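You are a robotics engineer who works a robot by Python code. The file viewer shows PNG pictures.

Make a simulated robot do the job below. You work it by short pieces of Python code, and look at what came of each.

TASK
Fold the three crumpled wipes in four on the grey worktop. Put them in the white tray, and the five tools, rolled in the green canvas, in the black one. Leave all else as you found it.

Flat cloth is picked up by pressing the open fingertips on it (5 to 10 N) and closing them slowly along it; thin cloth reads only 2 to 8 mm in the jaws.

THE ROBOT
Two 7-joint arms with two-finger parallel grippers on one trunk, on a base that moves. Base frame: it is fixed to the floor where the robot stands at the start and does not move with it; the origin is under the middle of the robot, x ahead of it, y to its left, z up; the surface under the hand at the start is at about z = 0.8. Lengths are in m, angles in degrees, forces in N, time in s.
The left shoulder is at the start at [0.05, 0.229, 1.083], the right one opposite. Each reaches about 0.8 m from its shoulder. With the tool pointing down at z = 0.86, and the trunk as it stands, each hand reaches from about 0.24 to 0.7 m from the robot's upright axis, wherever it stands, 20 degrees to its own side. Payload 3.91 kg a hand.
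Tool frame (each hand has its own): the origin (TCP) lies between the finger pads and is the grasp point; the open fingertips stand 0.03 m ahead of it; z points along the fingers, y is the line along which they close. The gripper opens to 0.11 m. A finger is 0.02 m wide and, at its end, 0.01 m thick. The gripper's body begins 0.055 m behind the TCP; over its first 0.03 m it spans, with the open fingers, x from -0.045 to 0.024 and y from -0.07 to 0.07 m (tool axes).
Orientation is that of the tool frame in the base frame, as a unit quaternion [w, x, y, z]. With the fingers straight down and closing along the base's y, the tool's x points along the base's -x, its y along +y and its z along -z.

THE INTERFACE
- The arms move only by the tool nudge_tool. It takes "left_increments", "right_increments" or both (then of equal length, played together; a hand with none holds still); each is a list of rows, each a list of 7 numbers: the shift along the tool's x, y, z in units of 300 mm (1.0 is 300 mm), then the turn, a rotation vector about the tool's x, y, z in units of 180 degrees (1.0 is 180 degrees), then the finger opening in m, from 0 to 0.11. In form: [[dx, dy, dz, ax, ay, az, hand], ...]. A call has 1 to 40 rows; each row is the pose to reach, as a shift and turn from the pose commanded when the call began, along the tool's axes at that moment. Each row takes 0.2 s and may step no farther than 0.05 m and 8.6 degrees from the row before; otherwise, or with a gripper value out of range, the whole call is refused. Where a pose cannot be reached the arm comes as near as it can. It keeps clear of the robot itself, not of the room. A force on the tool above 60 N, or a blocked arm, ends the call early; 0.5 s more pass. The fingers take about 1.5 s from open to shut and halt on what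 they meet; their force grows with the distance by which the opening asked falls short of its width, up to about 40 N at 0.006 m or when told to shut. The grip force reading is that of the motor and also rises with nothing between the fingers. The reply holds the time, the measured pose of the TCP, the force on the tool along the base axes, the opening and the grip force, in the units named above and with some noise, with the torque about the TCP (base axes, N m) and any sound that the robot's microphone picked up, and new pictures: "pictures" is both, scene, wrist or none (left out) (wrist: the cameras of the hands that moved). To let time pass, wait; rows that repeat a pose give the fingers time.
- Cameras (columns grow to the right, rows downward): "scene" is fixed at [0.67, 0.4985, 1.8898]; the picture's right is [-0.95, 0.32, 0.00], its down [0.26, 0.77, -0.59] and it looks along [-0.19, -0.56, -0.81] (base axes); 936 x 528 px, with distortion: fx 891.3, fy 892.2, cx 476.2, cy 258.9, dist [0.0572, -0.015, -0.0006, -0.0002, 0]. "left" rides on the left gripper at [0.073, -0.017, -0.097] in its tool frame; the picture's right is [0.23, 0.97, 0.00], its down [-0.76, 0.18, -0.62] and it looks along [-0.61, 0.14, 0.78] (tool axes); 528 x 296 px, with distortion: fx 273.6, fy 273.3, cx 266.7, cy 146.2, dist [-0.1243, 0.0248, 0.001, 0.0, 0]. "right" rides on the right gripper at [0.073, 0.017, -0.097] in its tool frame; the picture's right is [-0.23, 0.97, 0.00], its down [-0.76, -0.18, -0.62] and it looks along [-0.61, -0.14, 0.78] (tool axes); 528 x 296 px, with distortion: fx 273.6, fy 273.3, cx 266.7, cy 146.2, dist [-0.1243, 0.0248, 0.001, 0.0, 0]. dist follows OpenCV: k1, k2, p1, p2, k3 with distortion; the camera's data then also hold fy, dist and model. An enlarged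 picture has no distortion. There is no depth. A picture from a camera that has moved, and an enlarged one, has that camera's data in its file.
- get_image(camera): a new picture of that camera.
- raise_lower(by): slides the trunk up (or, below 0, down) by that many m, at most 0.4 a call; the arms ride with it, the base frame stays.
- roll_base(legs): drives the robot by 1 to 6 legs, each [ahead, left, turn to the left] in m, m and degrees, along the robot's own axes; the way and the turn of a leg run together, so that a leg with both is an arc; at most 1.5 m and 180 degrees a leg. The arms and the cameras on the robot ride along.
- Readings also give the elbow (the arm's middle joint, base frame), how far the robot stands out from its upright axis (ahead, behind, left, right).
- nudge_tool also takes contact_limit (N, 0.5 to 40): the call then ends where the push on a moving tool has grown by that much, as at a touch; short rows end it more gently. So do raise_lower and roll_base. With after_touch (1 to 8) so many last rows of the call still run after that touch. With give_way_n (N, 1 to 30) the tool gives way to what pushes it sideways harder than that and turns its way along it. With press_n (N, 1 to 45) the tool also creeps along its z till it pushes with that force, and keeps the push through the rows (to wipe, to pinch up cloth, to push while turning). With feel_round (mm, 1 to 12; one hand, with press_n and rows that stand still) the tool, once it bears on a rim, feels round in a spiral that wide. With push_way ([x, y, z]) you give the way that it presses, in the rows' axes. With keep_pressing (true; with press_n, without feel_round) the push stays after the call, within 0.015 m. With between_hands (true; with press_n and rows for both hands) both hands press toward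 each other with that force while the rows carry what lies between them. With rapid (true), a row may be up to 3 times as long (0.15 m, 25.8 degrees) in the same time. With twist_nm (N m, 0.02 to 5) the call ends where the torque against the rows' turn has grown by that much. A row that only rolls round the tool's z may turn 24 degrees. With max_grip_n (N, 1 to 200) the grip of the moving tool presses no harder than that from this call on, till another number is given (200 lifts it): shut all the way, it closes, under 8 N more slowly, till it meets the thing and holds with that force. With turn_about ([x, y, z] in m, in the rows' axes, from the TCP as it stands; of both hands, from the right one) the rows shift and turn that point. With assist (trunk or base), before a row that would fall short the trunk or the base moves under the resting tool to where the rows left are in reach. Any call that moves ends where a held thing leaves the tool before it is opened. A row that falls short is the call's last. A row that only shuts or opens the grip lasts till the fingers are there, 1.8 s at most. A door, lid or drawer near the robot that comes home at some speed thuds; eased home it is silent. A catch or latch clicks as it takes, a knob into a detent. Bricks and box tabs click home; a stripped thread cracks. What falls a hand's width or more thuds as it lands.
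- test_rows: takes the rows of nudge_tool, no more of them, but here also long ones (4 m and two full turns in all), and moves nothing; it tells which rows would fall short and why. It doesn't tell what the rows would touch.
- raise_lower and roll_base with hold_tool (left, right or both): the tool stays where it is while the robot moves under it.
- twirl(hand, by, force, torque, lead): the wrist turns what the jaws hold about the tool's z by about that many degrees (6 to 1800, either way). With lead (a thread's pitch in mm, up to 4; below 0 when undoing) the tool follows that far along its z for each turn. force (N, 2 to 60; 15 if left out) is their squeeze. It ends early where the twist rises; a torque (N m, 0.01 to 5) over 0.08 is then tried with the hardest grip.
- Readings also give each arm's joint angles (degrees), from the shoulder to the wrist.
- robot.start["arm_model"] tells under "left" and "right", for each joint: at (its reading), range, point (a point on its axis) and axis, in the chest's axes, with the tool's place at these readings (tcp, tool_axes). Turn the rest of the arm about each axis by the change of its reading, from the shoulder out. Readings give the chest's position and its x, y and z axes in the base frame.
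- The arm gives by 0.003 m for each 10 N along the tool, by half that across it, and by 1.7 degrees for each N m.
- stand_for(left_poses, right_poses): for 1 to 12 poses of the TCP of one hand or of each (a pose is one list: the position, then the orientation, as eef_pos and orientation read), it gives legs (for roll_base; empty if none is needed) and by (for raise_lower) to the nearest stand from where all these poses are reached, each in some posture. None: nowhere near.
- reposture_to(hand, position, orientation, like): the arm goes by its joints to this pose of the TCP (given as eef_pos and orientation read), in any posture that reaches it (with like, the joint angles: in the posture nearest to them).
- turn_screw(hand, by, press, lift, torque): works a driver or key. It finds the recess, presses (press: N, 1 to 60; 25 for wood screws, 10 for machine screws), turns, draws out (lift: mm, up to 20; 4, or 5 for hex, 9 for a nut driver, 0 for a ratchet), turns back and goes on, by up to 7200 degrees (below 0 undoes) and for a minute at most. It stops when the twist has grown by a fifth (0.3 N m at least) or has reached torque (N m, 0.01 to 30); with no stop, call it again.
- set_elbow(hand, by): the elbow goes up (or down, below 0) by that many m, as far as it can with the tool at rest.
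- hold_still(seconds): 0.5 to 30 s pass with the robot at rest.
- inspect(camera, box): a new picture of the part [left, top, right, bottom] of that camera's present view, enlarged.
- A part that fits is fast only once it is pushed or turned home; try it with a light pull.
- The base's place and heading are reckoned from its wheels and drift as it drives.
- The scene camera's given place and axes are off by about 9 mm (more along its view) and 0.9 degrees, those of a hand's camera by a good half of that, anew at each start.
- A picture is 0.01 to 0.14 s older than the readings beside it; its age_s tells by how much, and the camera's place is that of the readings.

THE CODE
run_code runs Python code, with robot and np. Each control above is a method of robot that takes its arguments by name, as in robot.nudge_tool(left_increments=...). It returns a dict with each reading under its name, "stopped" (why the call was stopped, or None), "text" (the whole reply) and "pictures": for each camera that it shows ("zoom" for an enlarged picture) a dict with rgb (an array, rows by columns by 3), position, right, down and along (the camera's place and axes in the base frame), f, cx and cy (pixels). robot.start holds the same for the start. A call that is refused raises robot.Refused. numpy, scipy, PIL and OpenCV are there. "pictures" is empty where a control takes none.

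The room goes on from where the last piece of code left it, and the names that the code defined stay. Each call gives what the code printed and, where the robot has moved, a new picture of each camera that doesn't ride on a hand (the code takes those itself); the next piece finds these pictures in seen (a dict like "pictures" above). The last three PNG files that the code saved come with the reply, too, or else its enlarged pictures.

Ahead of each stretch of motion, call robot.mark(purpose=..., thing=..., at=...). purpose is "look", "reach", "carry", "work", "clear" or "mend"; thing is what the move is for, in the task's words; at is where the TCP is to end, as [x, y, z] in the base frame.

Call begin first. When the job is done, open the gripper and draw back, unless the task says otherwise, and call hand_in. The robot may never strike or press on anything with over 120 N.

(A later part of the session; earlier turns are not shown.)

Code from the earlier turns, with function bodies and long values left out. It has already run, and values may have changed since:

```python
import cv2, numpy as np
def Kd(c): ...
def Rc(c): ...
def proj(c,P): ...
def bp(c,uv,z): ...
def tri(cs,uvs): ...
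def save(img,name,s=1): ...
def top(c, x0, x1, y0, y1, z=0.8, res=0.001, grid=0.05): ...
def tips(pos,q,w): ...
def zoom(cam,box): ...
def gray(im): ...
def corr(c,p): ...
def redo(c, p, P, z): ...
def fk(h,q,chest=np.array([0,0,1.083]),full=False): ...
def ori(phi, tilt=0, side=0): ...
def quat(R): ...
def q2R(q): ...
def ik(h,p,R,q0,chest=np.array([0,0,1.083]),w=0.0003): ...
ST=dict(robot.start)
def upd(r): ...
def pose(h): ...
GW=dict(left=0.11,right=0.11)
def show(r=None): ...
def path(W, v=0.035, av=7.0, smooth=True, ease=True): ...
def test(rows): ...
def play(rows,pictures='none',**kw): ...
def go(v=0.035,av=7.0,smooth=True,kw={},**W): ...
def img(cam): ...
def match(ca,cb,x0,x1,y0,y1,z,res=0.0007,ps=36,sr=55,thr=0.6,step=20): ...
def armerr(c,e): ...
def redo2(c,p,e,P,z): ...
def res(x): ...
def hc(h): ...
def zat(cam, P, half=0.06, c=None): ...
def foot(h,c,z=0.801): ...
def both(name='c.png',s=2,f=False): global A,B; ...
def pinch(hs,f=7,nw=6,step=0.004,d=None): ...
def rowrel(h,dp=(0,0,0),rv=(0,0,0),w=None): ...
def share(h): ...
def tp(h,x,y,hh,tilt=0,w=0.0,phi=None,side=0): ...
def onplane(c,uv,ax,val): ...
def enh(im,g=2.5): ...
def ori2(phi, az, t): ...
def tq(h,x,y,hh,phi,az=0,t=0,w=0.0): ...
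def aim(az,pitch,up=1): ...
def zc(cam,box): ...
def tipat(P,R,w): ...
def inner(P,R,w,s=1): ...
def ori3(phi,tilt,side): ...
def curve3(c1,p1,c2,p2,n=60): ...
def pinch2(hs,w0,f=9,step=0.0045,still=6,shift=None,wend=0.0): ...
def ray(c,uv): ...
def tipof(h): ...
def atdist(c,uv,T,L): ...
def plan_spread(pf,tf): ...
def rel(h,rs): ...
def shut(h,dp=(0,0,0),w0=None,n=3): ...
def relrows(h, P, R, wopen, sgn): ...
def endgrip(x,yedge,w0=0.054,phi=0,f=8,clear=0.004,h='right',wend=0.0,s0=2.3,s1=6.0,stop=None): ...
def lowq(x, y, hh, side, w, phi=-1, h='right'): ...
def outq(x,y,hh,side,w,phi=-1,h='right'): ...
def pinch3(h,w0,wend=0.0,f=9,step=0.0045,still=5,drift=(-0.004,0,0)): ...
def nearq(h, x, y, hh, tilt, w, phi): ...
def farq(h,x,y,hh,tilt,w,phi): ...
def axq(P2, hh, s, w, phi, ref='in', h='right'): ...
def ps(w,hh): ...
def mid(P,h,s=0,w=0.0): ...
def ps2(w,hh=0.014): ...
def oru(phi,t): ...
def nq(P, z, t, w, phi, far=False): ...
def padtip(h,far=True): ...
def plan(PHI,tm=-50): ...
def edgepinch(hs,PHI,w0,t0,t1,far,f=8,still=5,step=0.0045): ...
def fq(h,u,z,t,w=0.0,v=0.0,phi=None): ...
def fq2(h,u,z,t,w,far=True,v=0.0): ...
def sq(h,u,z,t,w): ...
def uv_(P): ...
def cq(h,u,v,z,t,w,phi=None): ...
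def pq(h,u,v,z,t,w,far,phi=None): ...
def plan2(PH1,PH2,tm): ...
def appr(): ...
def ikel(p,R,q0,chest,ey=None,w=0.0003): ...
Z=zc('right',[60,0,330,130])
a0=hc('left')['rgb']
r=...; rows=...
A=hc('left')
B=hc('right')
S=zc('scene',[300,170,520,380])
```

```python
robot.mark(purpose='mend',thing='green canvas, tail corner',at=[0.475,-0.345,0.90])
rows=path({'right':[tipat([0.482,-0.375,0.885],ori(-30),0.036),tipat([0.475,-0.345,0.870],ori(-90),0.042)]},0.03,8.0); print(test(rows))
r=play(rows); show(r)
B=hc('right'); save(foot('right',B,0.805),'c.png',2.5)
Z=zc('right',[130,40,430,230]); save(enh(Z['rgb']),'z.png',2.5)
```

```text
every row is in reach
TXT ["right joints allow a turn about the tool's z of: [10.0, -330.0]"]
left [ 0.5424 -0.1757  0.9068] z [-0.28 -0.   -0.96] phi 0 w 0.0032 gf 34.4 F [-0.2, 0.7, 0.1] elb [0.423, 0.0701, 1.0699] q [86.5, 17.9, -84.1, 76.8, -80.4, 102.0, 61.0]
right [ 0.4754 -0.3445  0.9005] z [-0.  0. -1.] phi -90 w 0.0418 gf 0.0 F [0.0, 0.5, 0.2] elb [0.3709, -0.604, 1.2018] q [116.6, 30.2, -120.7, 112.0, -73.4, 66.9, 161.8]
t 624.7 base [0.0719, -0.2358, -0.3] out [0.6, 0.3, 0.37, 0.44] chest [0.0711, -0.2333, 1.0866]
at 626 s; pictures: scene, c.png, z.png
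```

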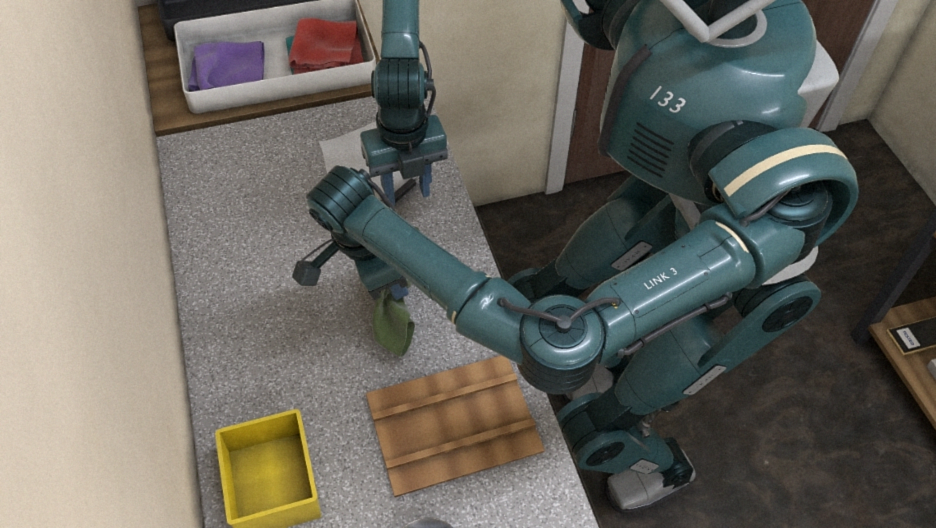

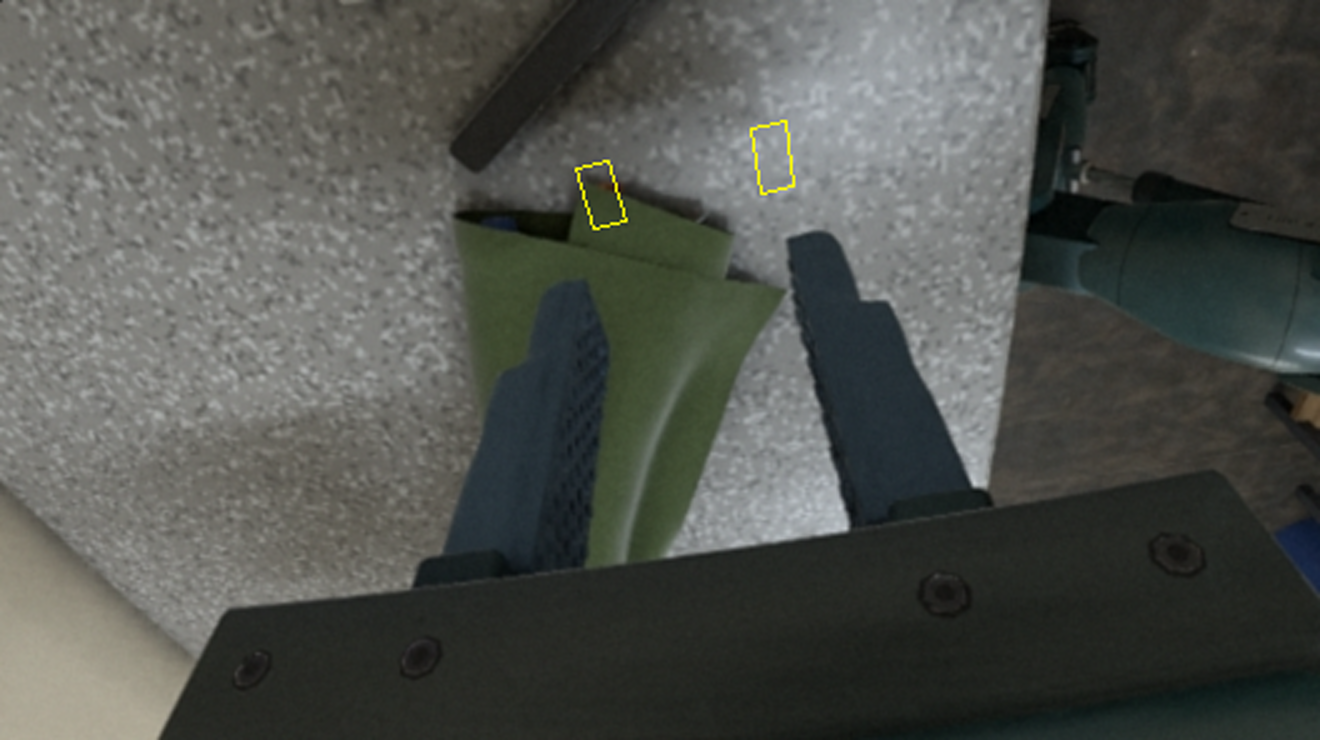

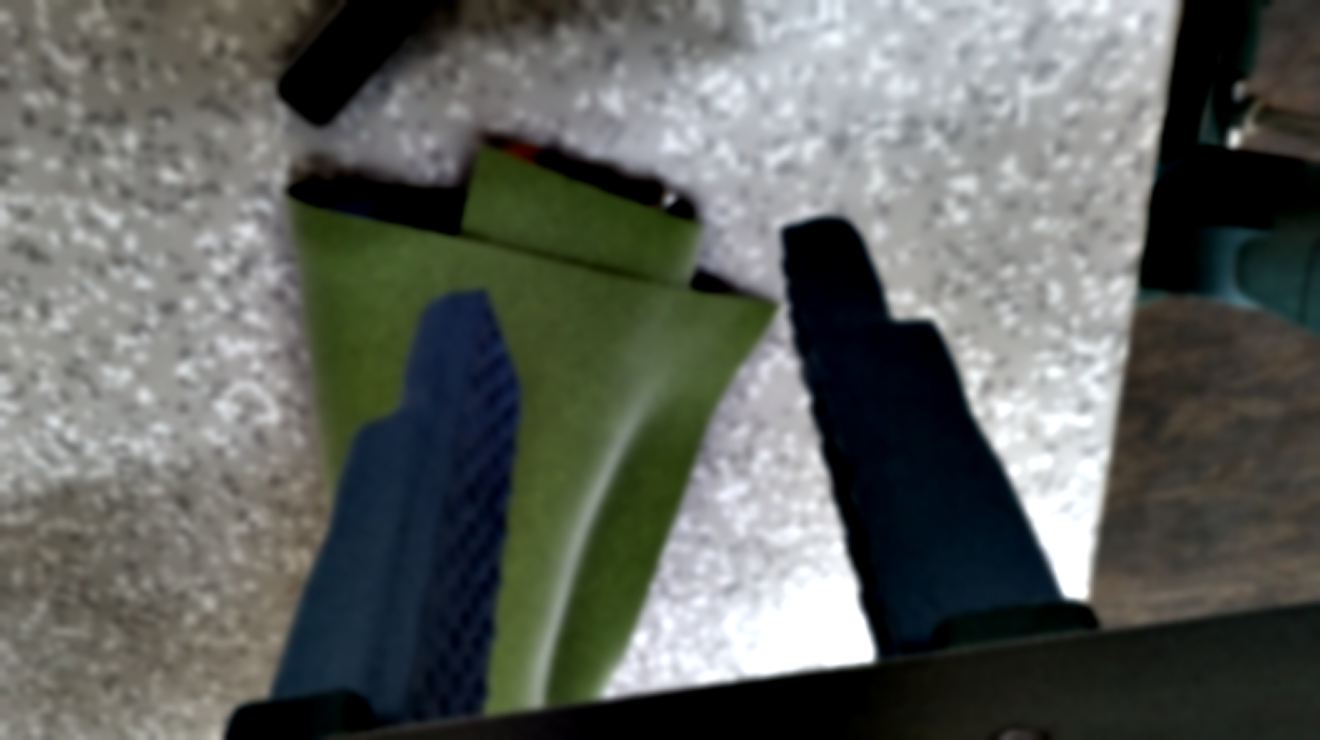

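```python
Z=zc('right',[160,50,360,230]); save(top(Z,0.41,0.57,-0.38,-0.20,0.806,0.0002,0.02),'t.png')
ZL=zc('left',[230,0,528,170]); save(ZL['rgb'],'l.png',2.4)
```

```text
at 630 s; pictures: t.png, l.png
```

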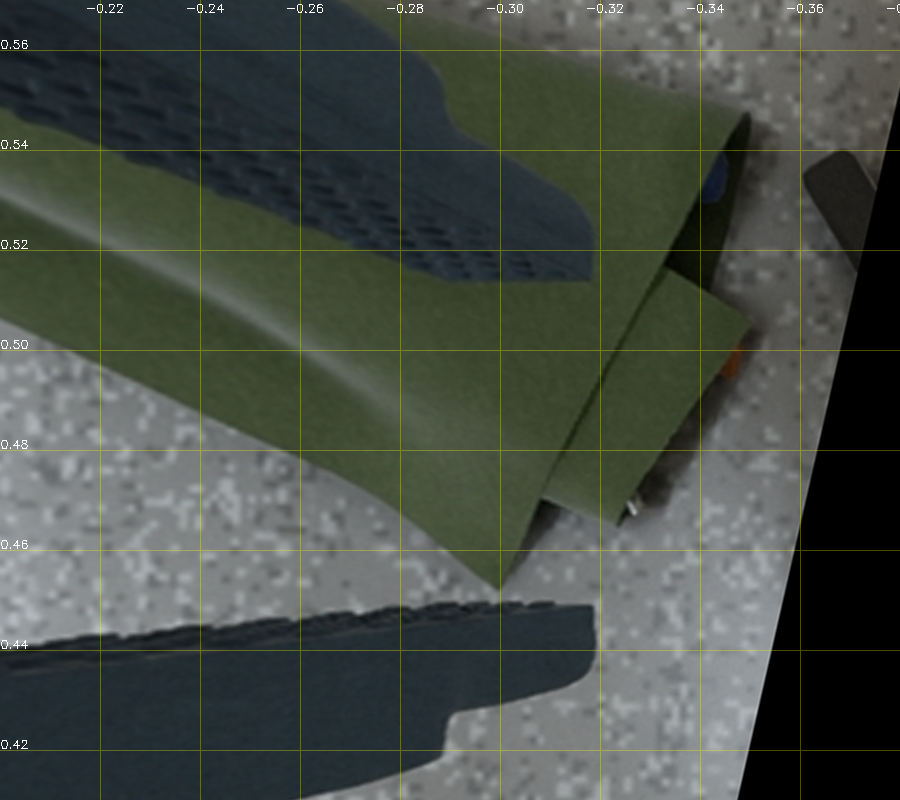

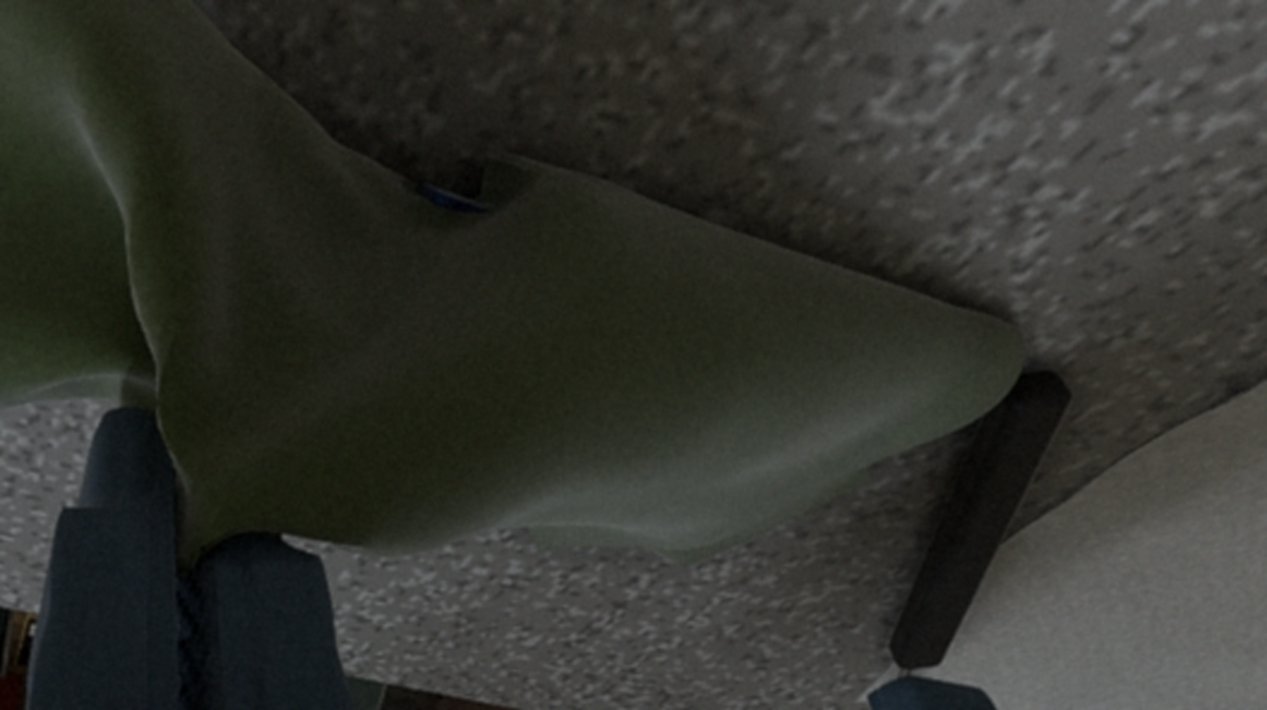

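```python
robot.mark(purpose='mend',thing='green canvas, tail corner',at=[0.4687,-0.280,0.843])
rows=path({'right':[tipat([0.470,-0.295,0.845],ori(-42),0.044),tipat([0.4687,-0.280,0.816],ori(-28),0.044)]},0.025,8.0); tx=test(rows); print(tx)
if 'every' in tx:
    r=play(rows); show(r)
    B=hc('right'); save(foot('right',B,0.805),'c.png',2.5)
```

```text
every row is in reach
TXT ["right joints allow a turn about the tool's z of: [60.0, -280.0]"]
left [ 0.5425 -0.1756  0.9067] z [-0.28 -0.   -0.96] phi 0 w 0.0032 gf 34.1 F [-0.5, 0.5, 0.4] elb [0.423, 0.0701, 1.0699] q [86.5, 17.9, -84.1, 76.8, -80.4, 102.0, 61.0]
right [ 0.4684 -0.2805  0.8462] z [-0.  0. -1.] phi -28 w 0.0449 gf 0.0 F [0.0, 0.3, 0.1] elb [0.4099, -0.5509, 1.1551] q [105.0, 19.6, -116.3, 106.7, -81.5, 66.0, 110.0]
t 633.9 base [0.0719, -0.2358, -0.3] out [0.6, 0.3, 0.37, 0.38] chest [0.0712, -0.2332, 1.0866]
at 635 s; pictures: scene, c.png
```

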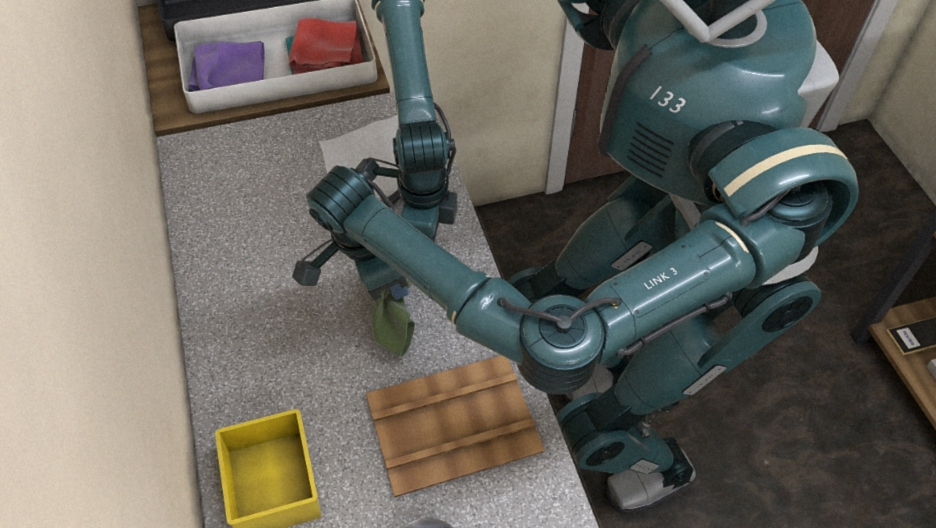

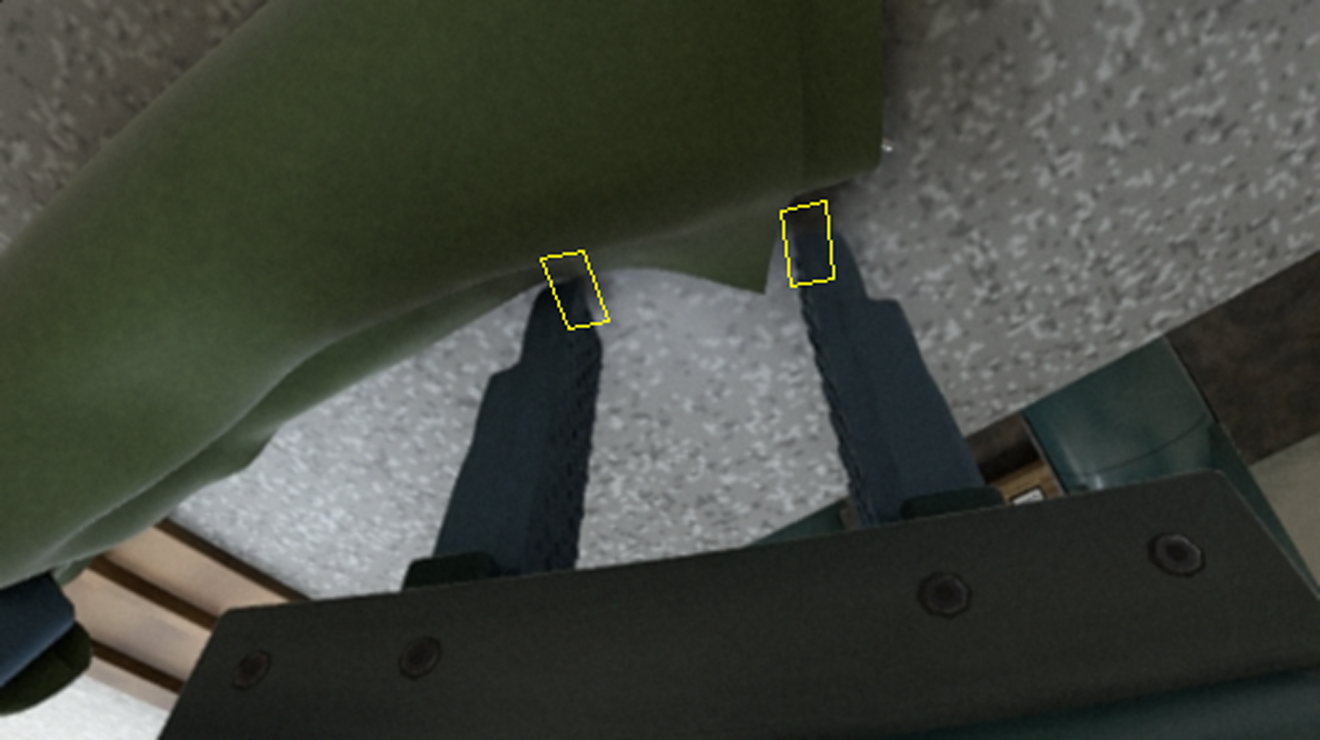

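```python
n=np.array([np.cos(np.radians(-28)),np.sin(np.radians(-28)),0]); s_=np.array([-n[1],n[0],0])
P=np.array([0.4684,-0.2805,0])+0.0035*n-0.003*s_
robot.mark(purpose='mend',thing='green canvas, tail corner',at=[P[0],P[1],0.835])
r=play(path({'right':[tipat(P+[0,0,0.808],ori(-28),0.040)]},0.008,8.0))
r=pinch3('right',0.040,0.0,7,0.0045,4,tuple(0.010*s_))
B=hc('right'); save(B['rgb'],'c.png',2.5)
```

```text
TXT ["right joints allow a turn about the tool's z of: [60.0, -280.0]"]
left [ 0.543  -0.1752  0.9068] z [-0.28 -0.   -0.96] phi 0 w 0.0032 gf 34.7 F [-0.5, 0.8, -0.3] elb [0.423, 0.0701, 1.0699] q [86.5, 17.9, -84.1, 76.6, -80.4, 102.0, 60.8]
right [ 0.4751 -0.2758  0.8332] z [ 0.  0. -1.] phi -28 w 0.0023 gf 40.1 F [-0.4, -0.6, 7.1] elb [0.4138, -0.544, 1.1458] q [103.1, 18.2, -116.8, 104.5, -83.0, 65.2, 109.2]
t 639.6 base [0.072, -0.2358, -0.3] out [0.6, 0.3, 0.37, 0.37] chest [0.0708, -0.2332, 1.0866]
at 640 s; pictures: scene, c.png
```

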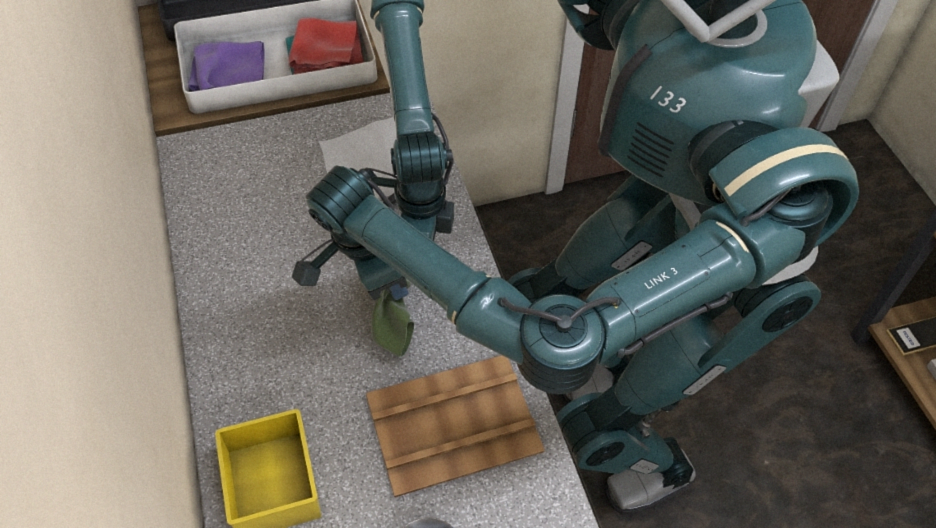

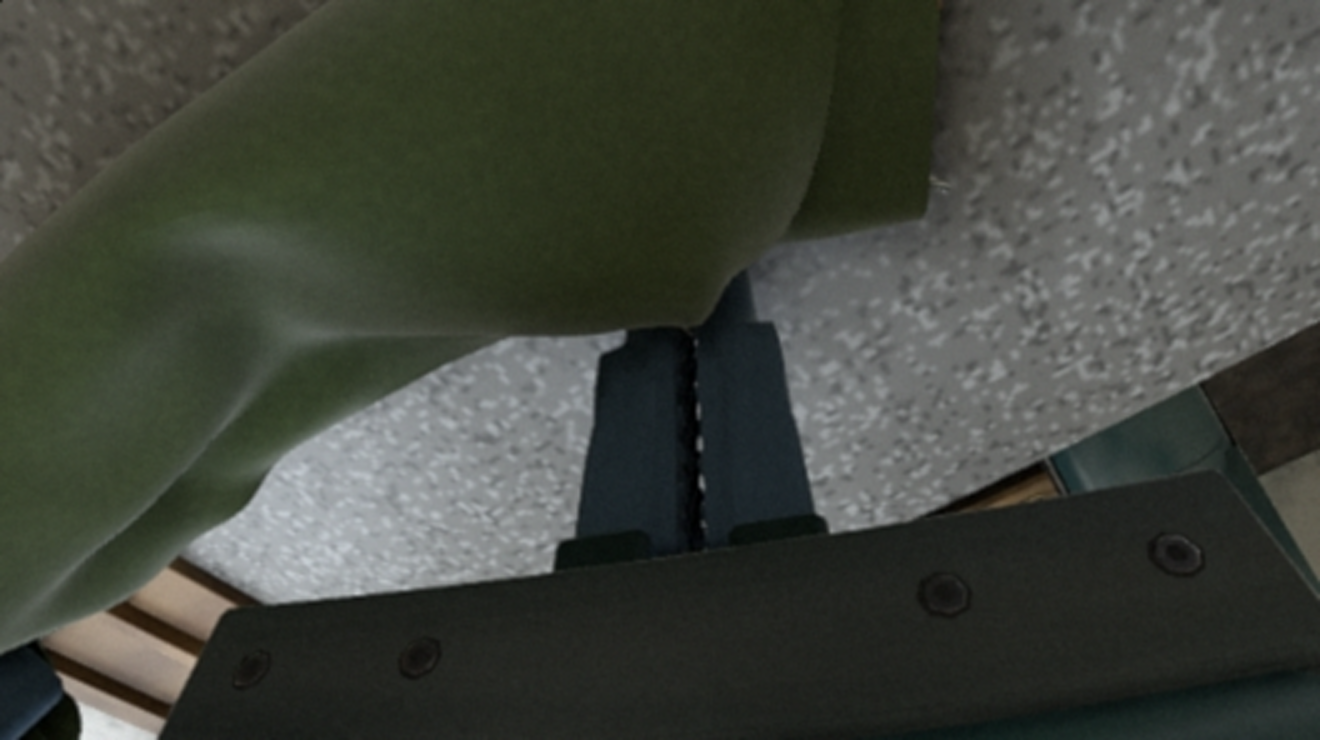

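```python
robot.mark(purpose='mend',thing='green canvas, long flap opened',at=[0.60,-0.345,0.90])
W={'right':[tipat([0.478,-0.285,0.832],ori(-28,-2),0),tipat([0.515,-0.320,0.875],ori(-20,-8),0),tipat([0.565,-0.345,0.885],ori(-12,-14),0),tipat([0.60,-0.352,0.872],ori(-8,-16),0)],
   'left':[tipat([0.538,-0.174,0.880],ori(0,-16),0),tipat([0.555,-0.170,0.888],ori(0,-15),0),tipat([0.585,-0.168,0.886],ori(0,-13),0),tipat([0.610,-0.168,0.872],ori(0,-10),0)]}
rows=path(W,0.016,6.0); tx=test(rows); print(tx)
if 'every' in tx:
    r=play(rows); show(r)
    both('c.png',2)
    S=zc('scene',[280,170,520,390]); save(S['rgb'],'s.png',1.3)
```

```text
every row is in reach
TXT ["left joints allow a turn about the tool's z of: [220.0, -120.0]", "right joints allow a turn about the tool's z of: [130.0, -220.0]"]
left [ 0.6138 -0.1756  0.9021] z [-0.17 -0.02 -0.98] phi -1 w 0.0035 gf 35.8 F [-1.0, -14.6, -0.1] elb [0.4301, 0.0358, 1.0769] q [87.9, 11.5, -85.3, 59.2, -85.8, 98.4, 47.6]
right [ 0.6064 -0.3456  0.8994] z [-0.28  0.01 -0.96] phi -8 w 0.0026 gf 22.1 F [0.4, 15.9, 0.4] elb [0.4221, -0.5282, 1.1239] q [98.2, 15.4, -107.8, 58.9, -64.0, 92.7, 47.7]
t 644.3 base [0.0719, -0.2358, -0.3] out [0.66, 0.3, 0.34, 0.36] chest [0.0712, -0.2332, 1.0866]
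at 645 s; pictures: scene, c.png, s.png
```

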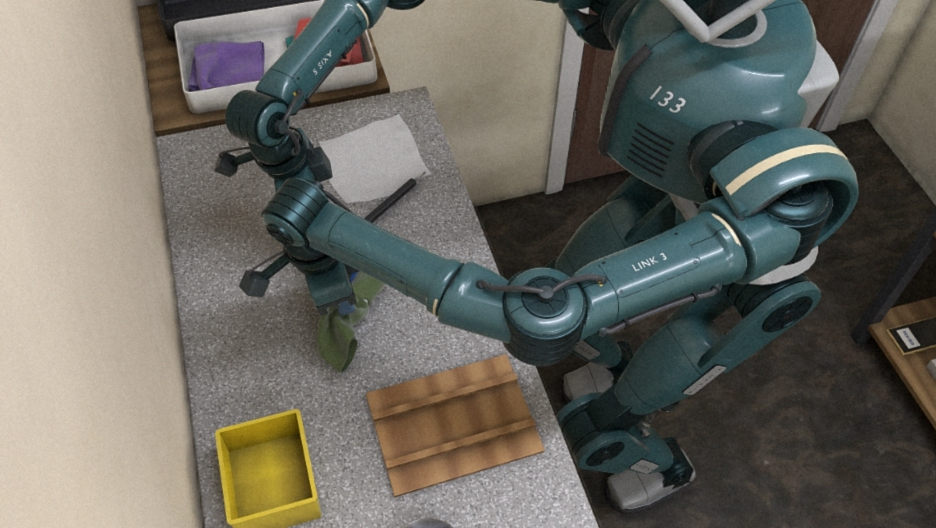

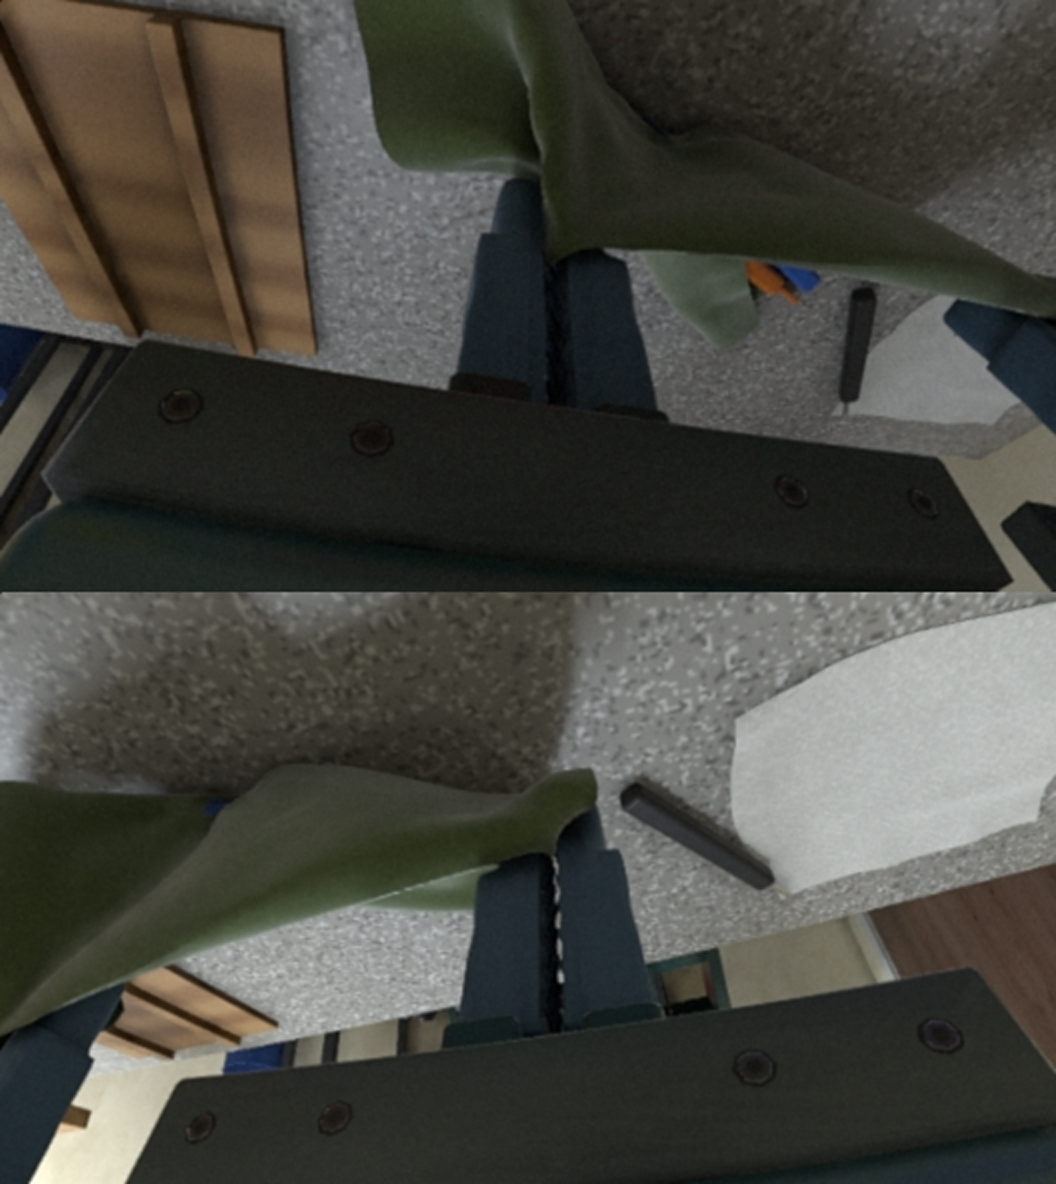

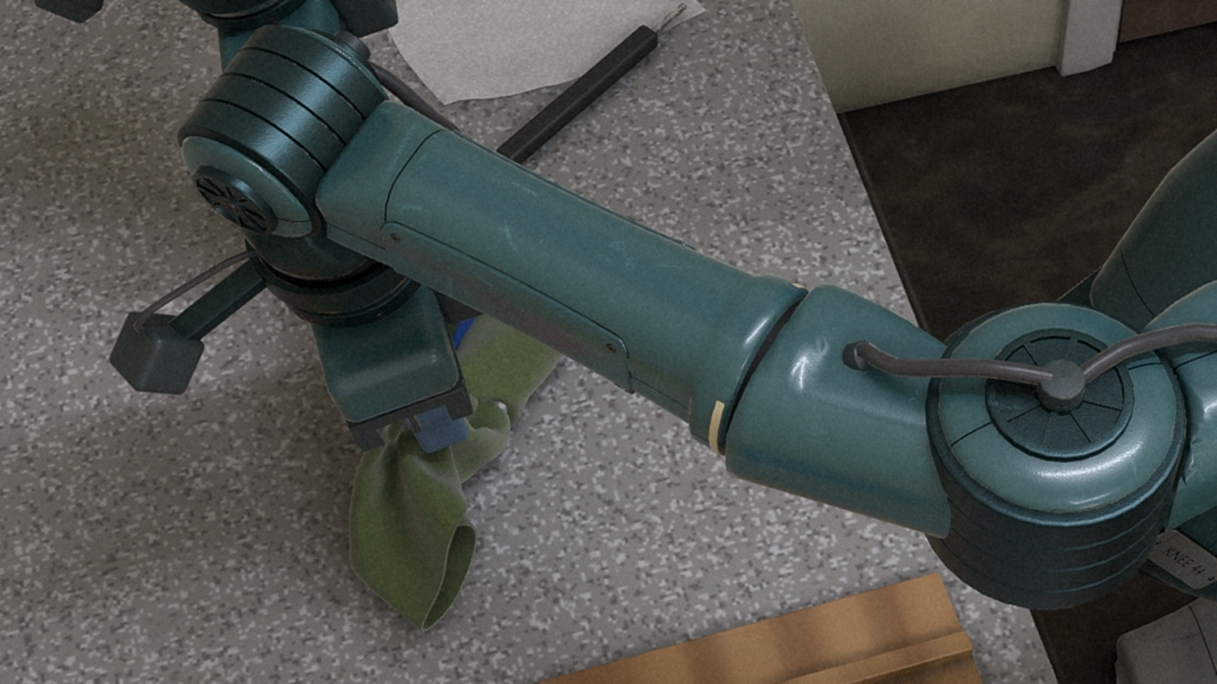

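```python
robot.mark(purpose='mend',thing='green canvas, long flap opened',at=[0.672,-0.336,0.846])
tl=tipof('left'); tr=tipof('right'); print(tl,tr)
W={'right':[tipat([0.603,-0.338,0.870],ori(-8,-15),0),tipat([0.645,-0.338,0.848],ori(-5,-8),0),tipat([0.672,-0.338,0.817],ori(-3,0),0)],
   'left':[tipat([0.611,-0.178,0.870],ori(0,-10),0),tipat([0.652,-0.180,0.846],ori(0,-4),0),tipat([0.678,-0.180,0.812],ori(0,4),0)]}
rows=path(W,0.014,6.0); tx=test(rows); print(tx)
if 'every' in tx:
    r=play(rows); show(r)
    both('c.png',2)
    S=zc('scene',[260,170,500,390]); save(S['rgb'],'s.png',1.3)
```

```text
[ 0.6087 -0.1762  0.8726] [ 0.598  -0.3452  0.8706]
every row is in reach
TXT ["left joints allow a turn about the tool's z of: [210.0, -130.0]", "right joints allow a turn about the tool's z of: [130.0, -210.0]"]
left [ 0.6771 -0.1757  0.8421] z [ 0.07  0.01 -1.  ] phi -0 w 0.0032 gf 34.7 F [-0.9, -7.6, 0.7] elb [0.431, 0.0111, 1.0559] q [84.2, 6.9, -90.1, 49.1, -96.6, 83.0, 42.9]
right [ 0.6727 -0.3418  0.8459] z [-0.   -0.01 -1.  ] phi -3 w 0.0026 gf 20.8 F [0.4, 8.4, 0.1] elb [0.4279, -0.5029, 1.098] q [93.4, 10.7, -110.4, 50.7, -75.1, 77.4, 40.9]
t 646.9 base [0.0719, -0.2358, -0.3] out [0.7, 0.3, 0.31, 0.34] chest [0.071, -0.2332, 1.0866]
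at 647 s; pictures: scene, c.png, s.png
```

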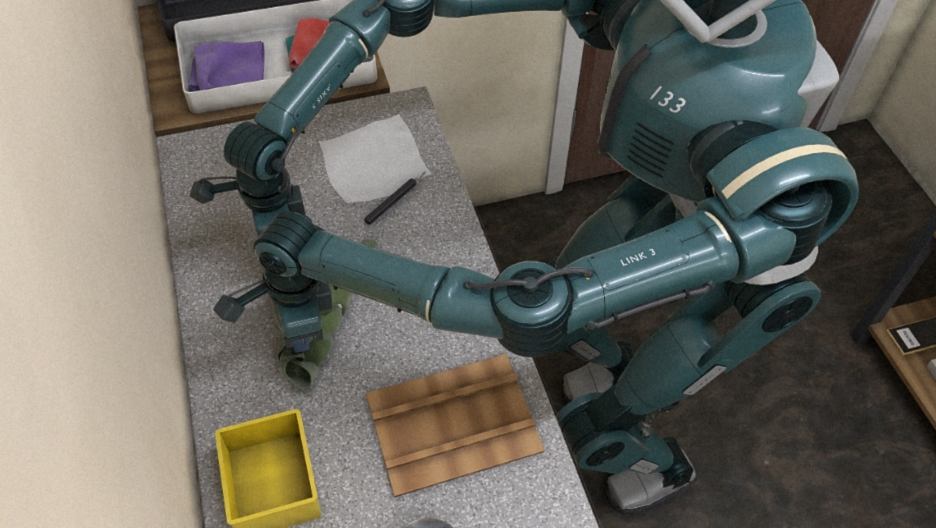

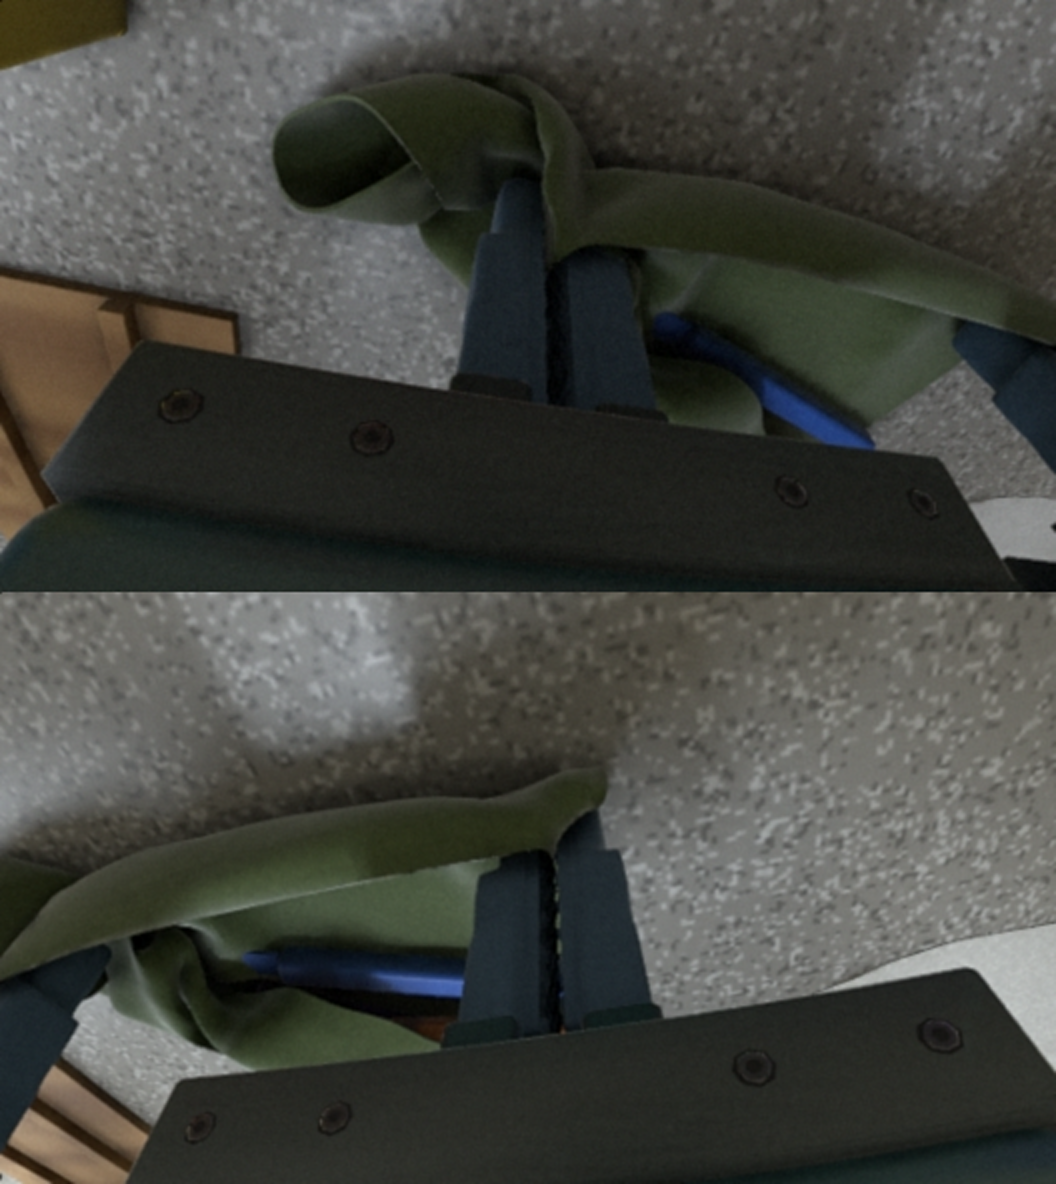

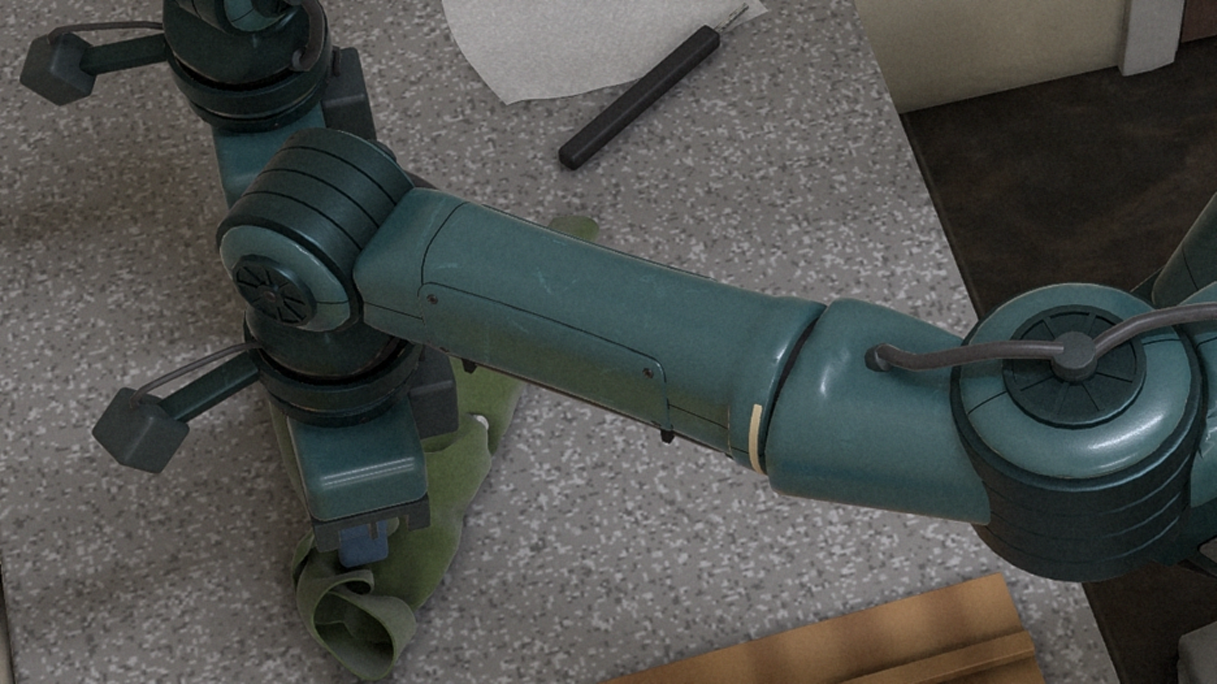

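```python
robot.mark(purpose='mend',thing='green canvas, long flap opened',at=[0.58,-0.09,0.93])
r=upd(robot.nudge_tool(left_increments=[rowrel('left',dp=(0,-0.006,0),w=0.0),rowrel('left',dp=(0,-0.006,0),w=0.022)],pictures='none')); GW['left']=0.022; show(r)
rows=path({'left':[tipat([0.678,-0.178,0.855],ori(0,3),0.026),tipat([0.645,-0.13,0.895],ori(25,0),0.035),tipat([0.60,-0.085,0.905],ori(55),0.04)]},0.028,7.0)
r=play(rows); show(r)
both('c.png',2)
S=zc('scene',[250,190,470,410]); save(S['rgb'],'s.png',1.3)
```

```text
TXT ["left joints allow a turn about the tool's z of: [210.0, -130.0]"]
left [ 0.6776 -0.1762  0.841 ] z [ 0.07  0.02 -1.  ] phi 0 w 0.0223 gf 0.1 F [-0.4, 0.7, -0.1] elb [0.4307, 0.0071, 1.0558] q [84.3, 6.1, -90.5, 48.2, -97.1, 83.4, 43.4]
right [ 0.6735 -0.3468  0.8457] z [ 0.   -0.02 -1.  ] phi -4 w 0.0026 gf 21.1 F [-0.2, 0.6, 0.3] elb [0.428, -0.505, 1.0978] q [93.5, 11.0, -110.7, 50.8, -75.4, 77.6, 41.2]
t 647.6 base [0.0719, -0.2358, -0.3] out [0.7, 0.3, 0.3, 0.34] chest [0.0711, -0.2331, 1.0866]
TXT ["left joints allow a turn about the tool's z of: [270.0, -60.0]"]
left [ 0.5997 -0.0852  0.9347] z [-0.  0. -1.] phi 55 w 0.0403 gf 0.1 F [-0.1, 0.8, 0.5] elb [0.3992, 0.136, 1.0939] q [91.2, 30.8, -84.9, 82.1, -89.7, 96.0, 107.0]
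right [ 0.6736 -0.3462  0.8458] z [ 0.   -0.02 -1.  ] phi -4 w 0.0026 gf 21.3 F [-0.1, 0.5, 0.3] elb [0.428, -0.5041, 1.0989] q [93.5, 11.0, -110.7, 50.9, -75.4, 77.5, 41.3]
t 650.7 base [0.0719, -0.2358, -0.3] out [0.7, 0.3, 0.43, 0.34] chest [0.0711, -0.2332, 1.0866]
at 651 s; pictures: scene, c.png, s.png
```

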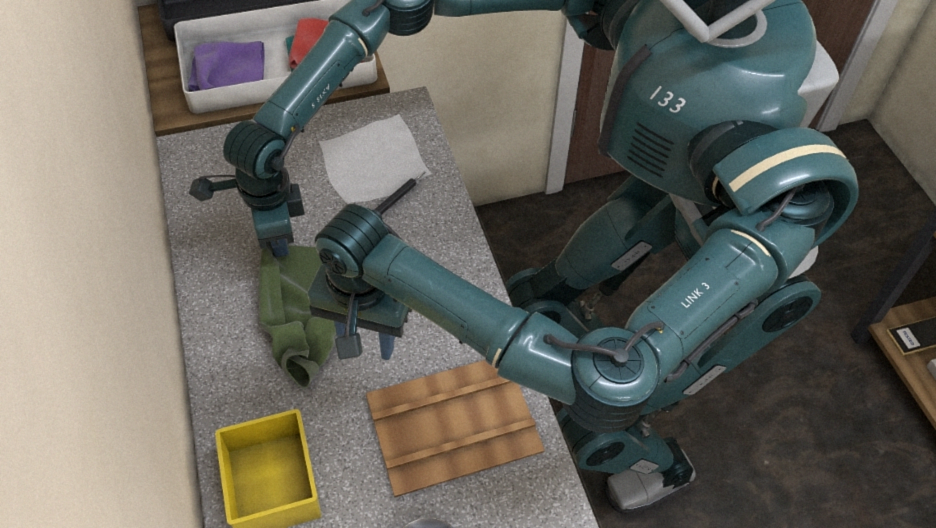

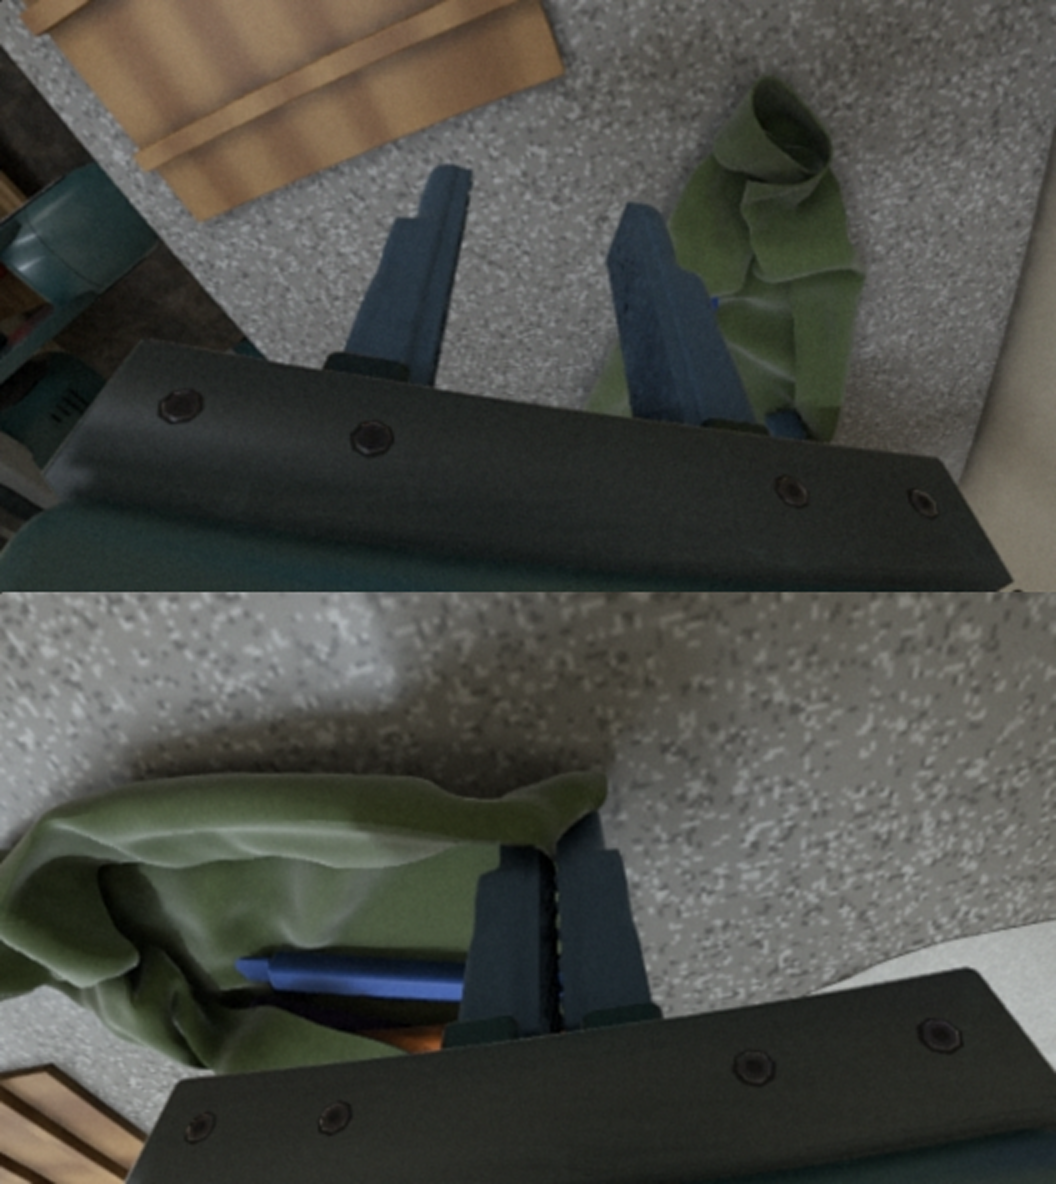

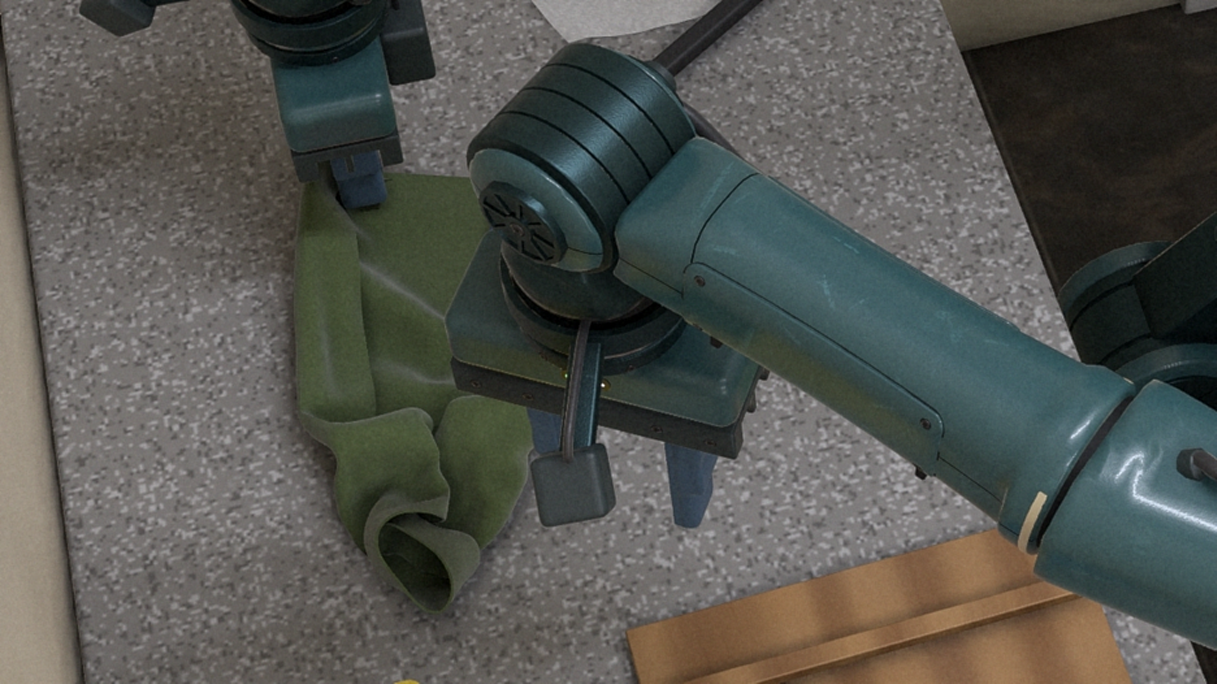

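```python
S1=zc('scene',[250,310,350,395]); save(S1['rgb'],'s1.png',1.4)
ZL=zc('left',[320,25,450,175]); save(ZL['rgb'],'l.png',2.5)
ZR=zc('right',[0,80,200,250]); save(ZR['rgb'],'r.png',2.5)
```

```text
at 651 s; pictures: s1.png, l.png, r.png
```

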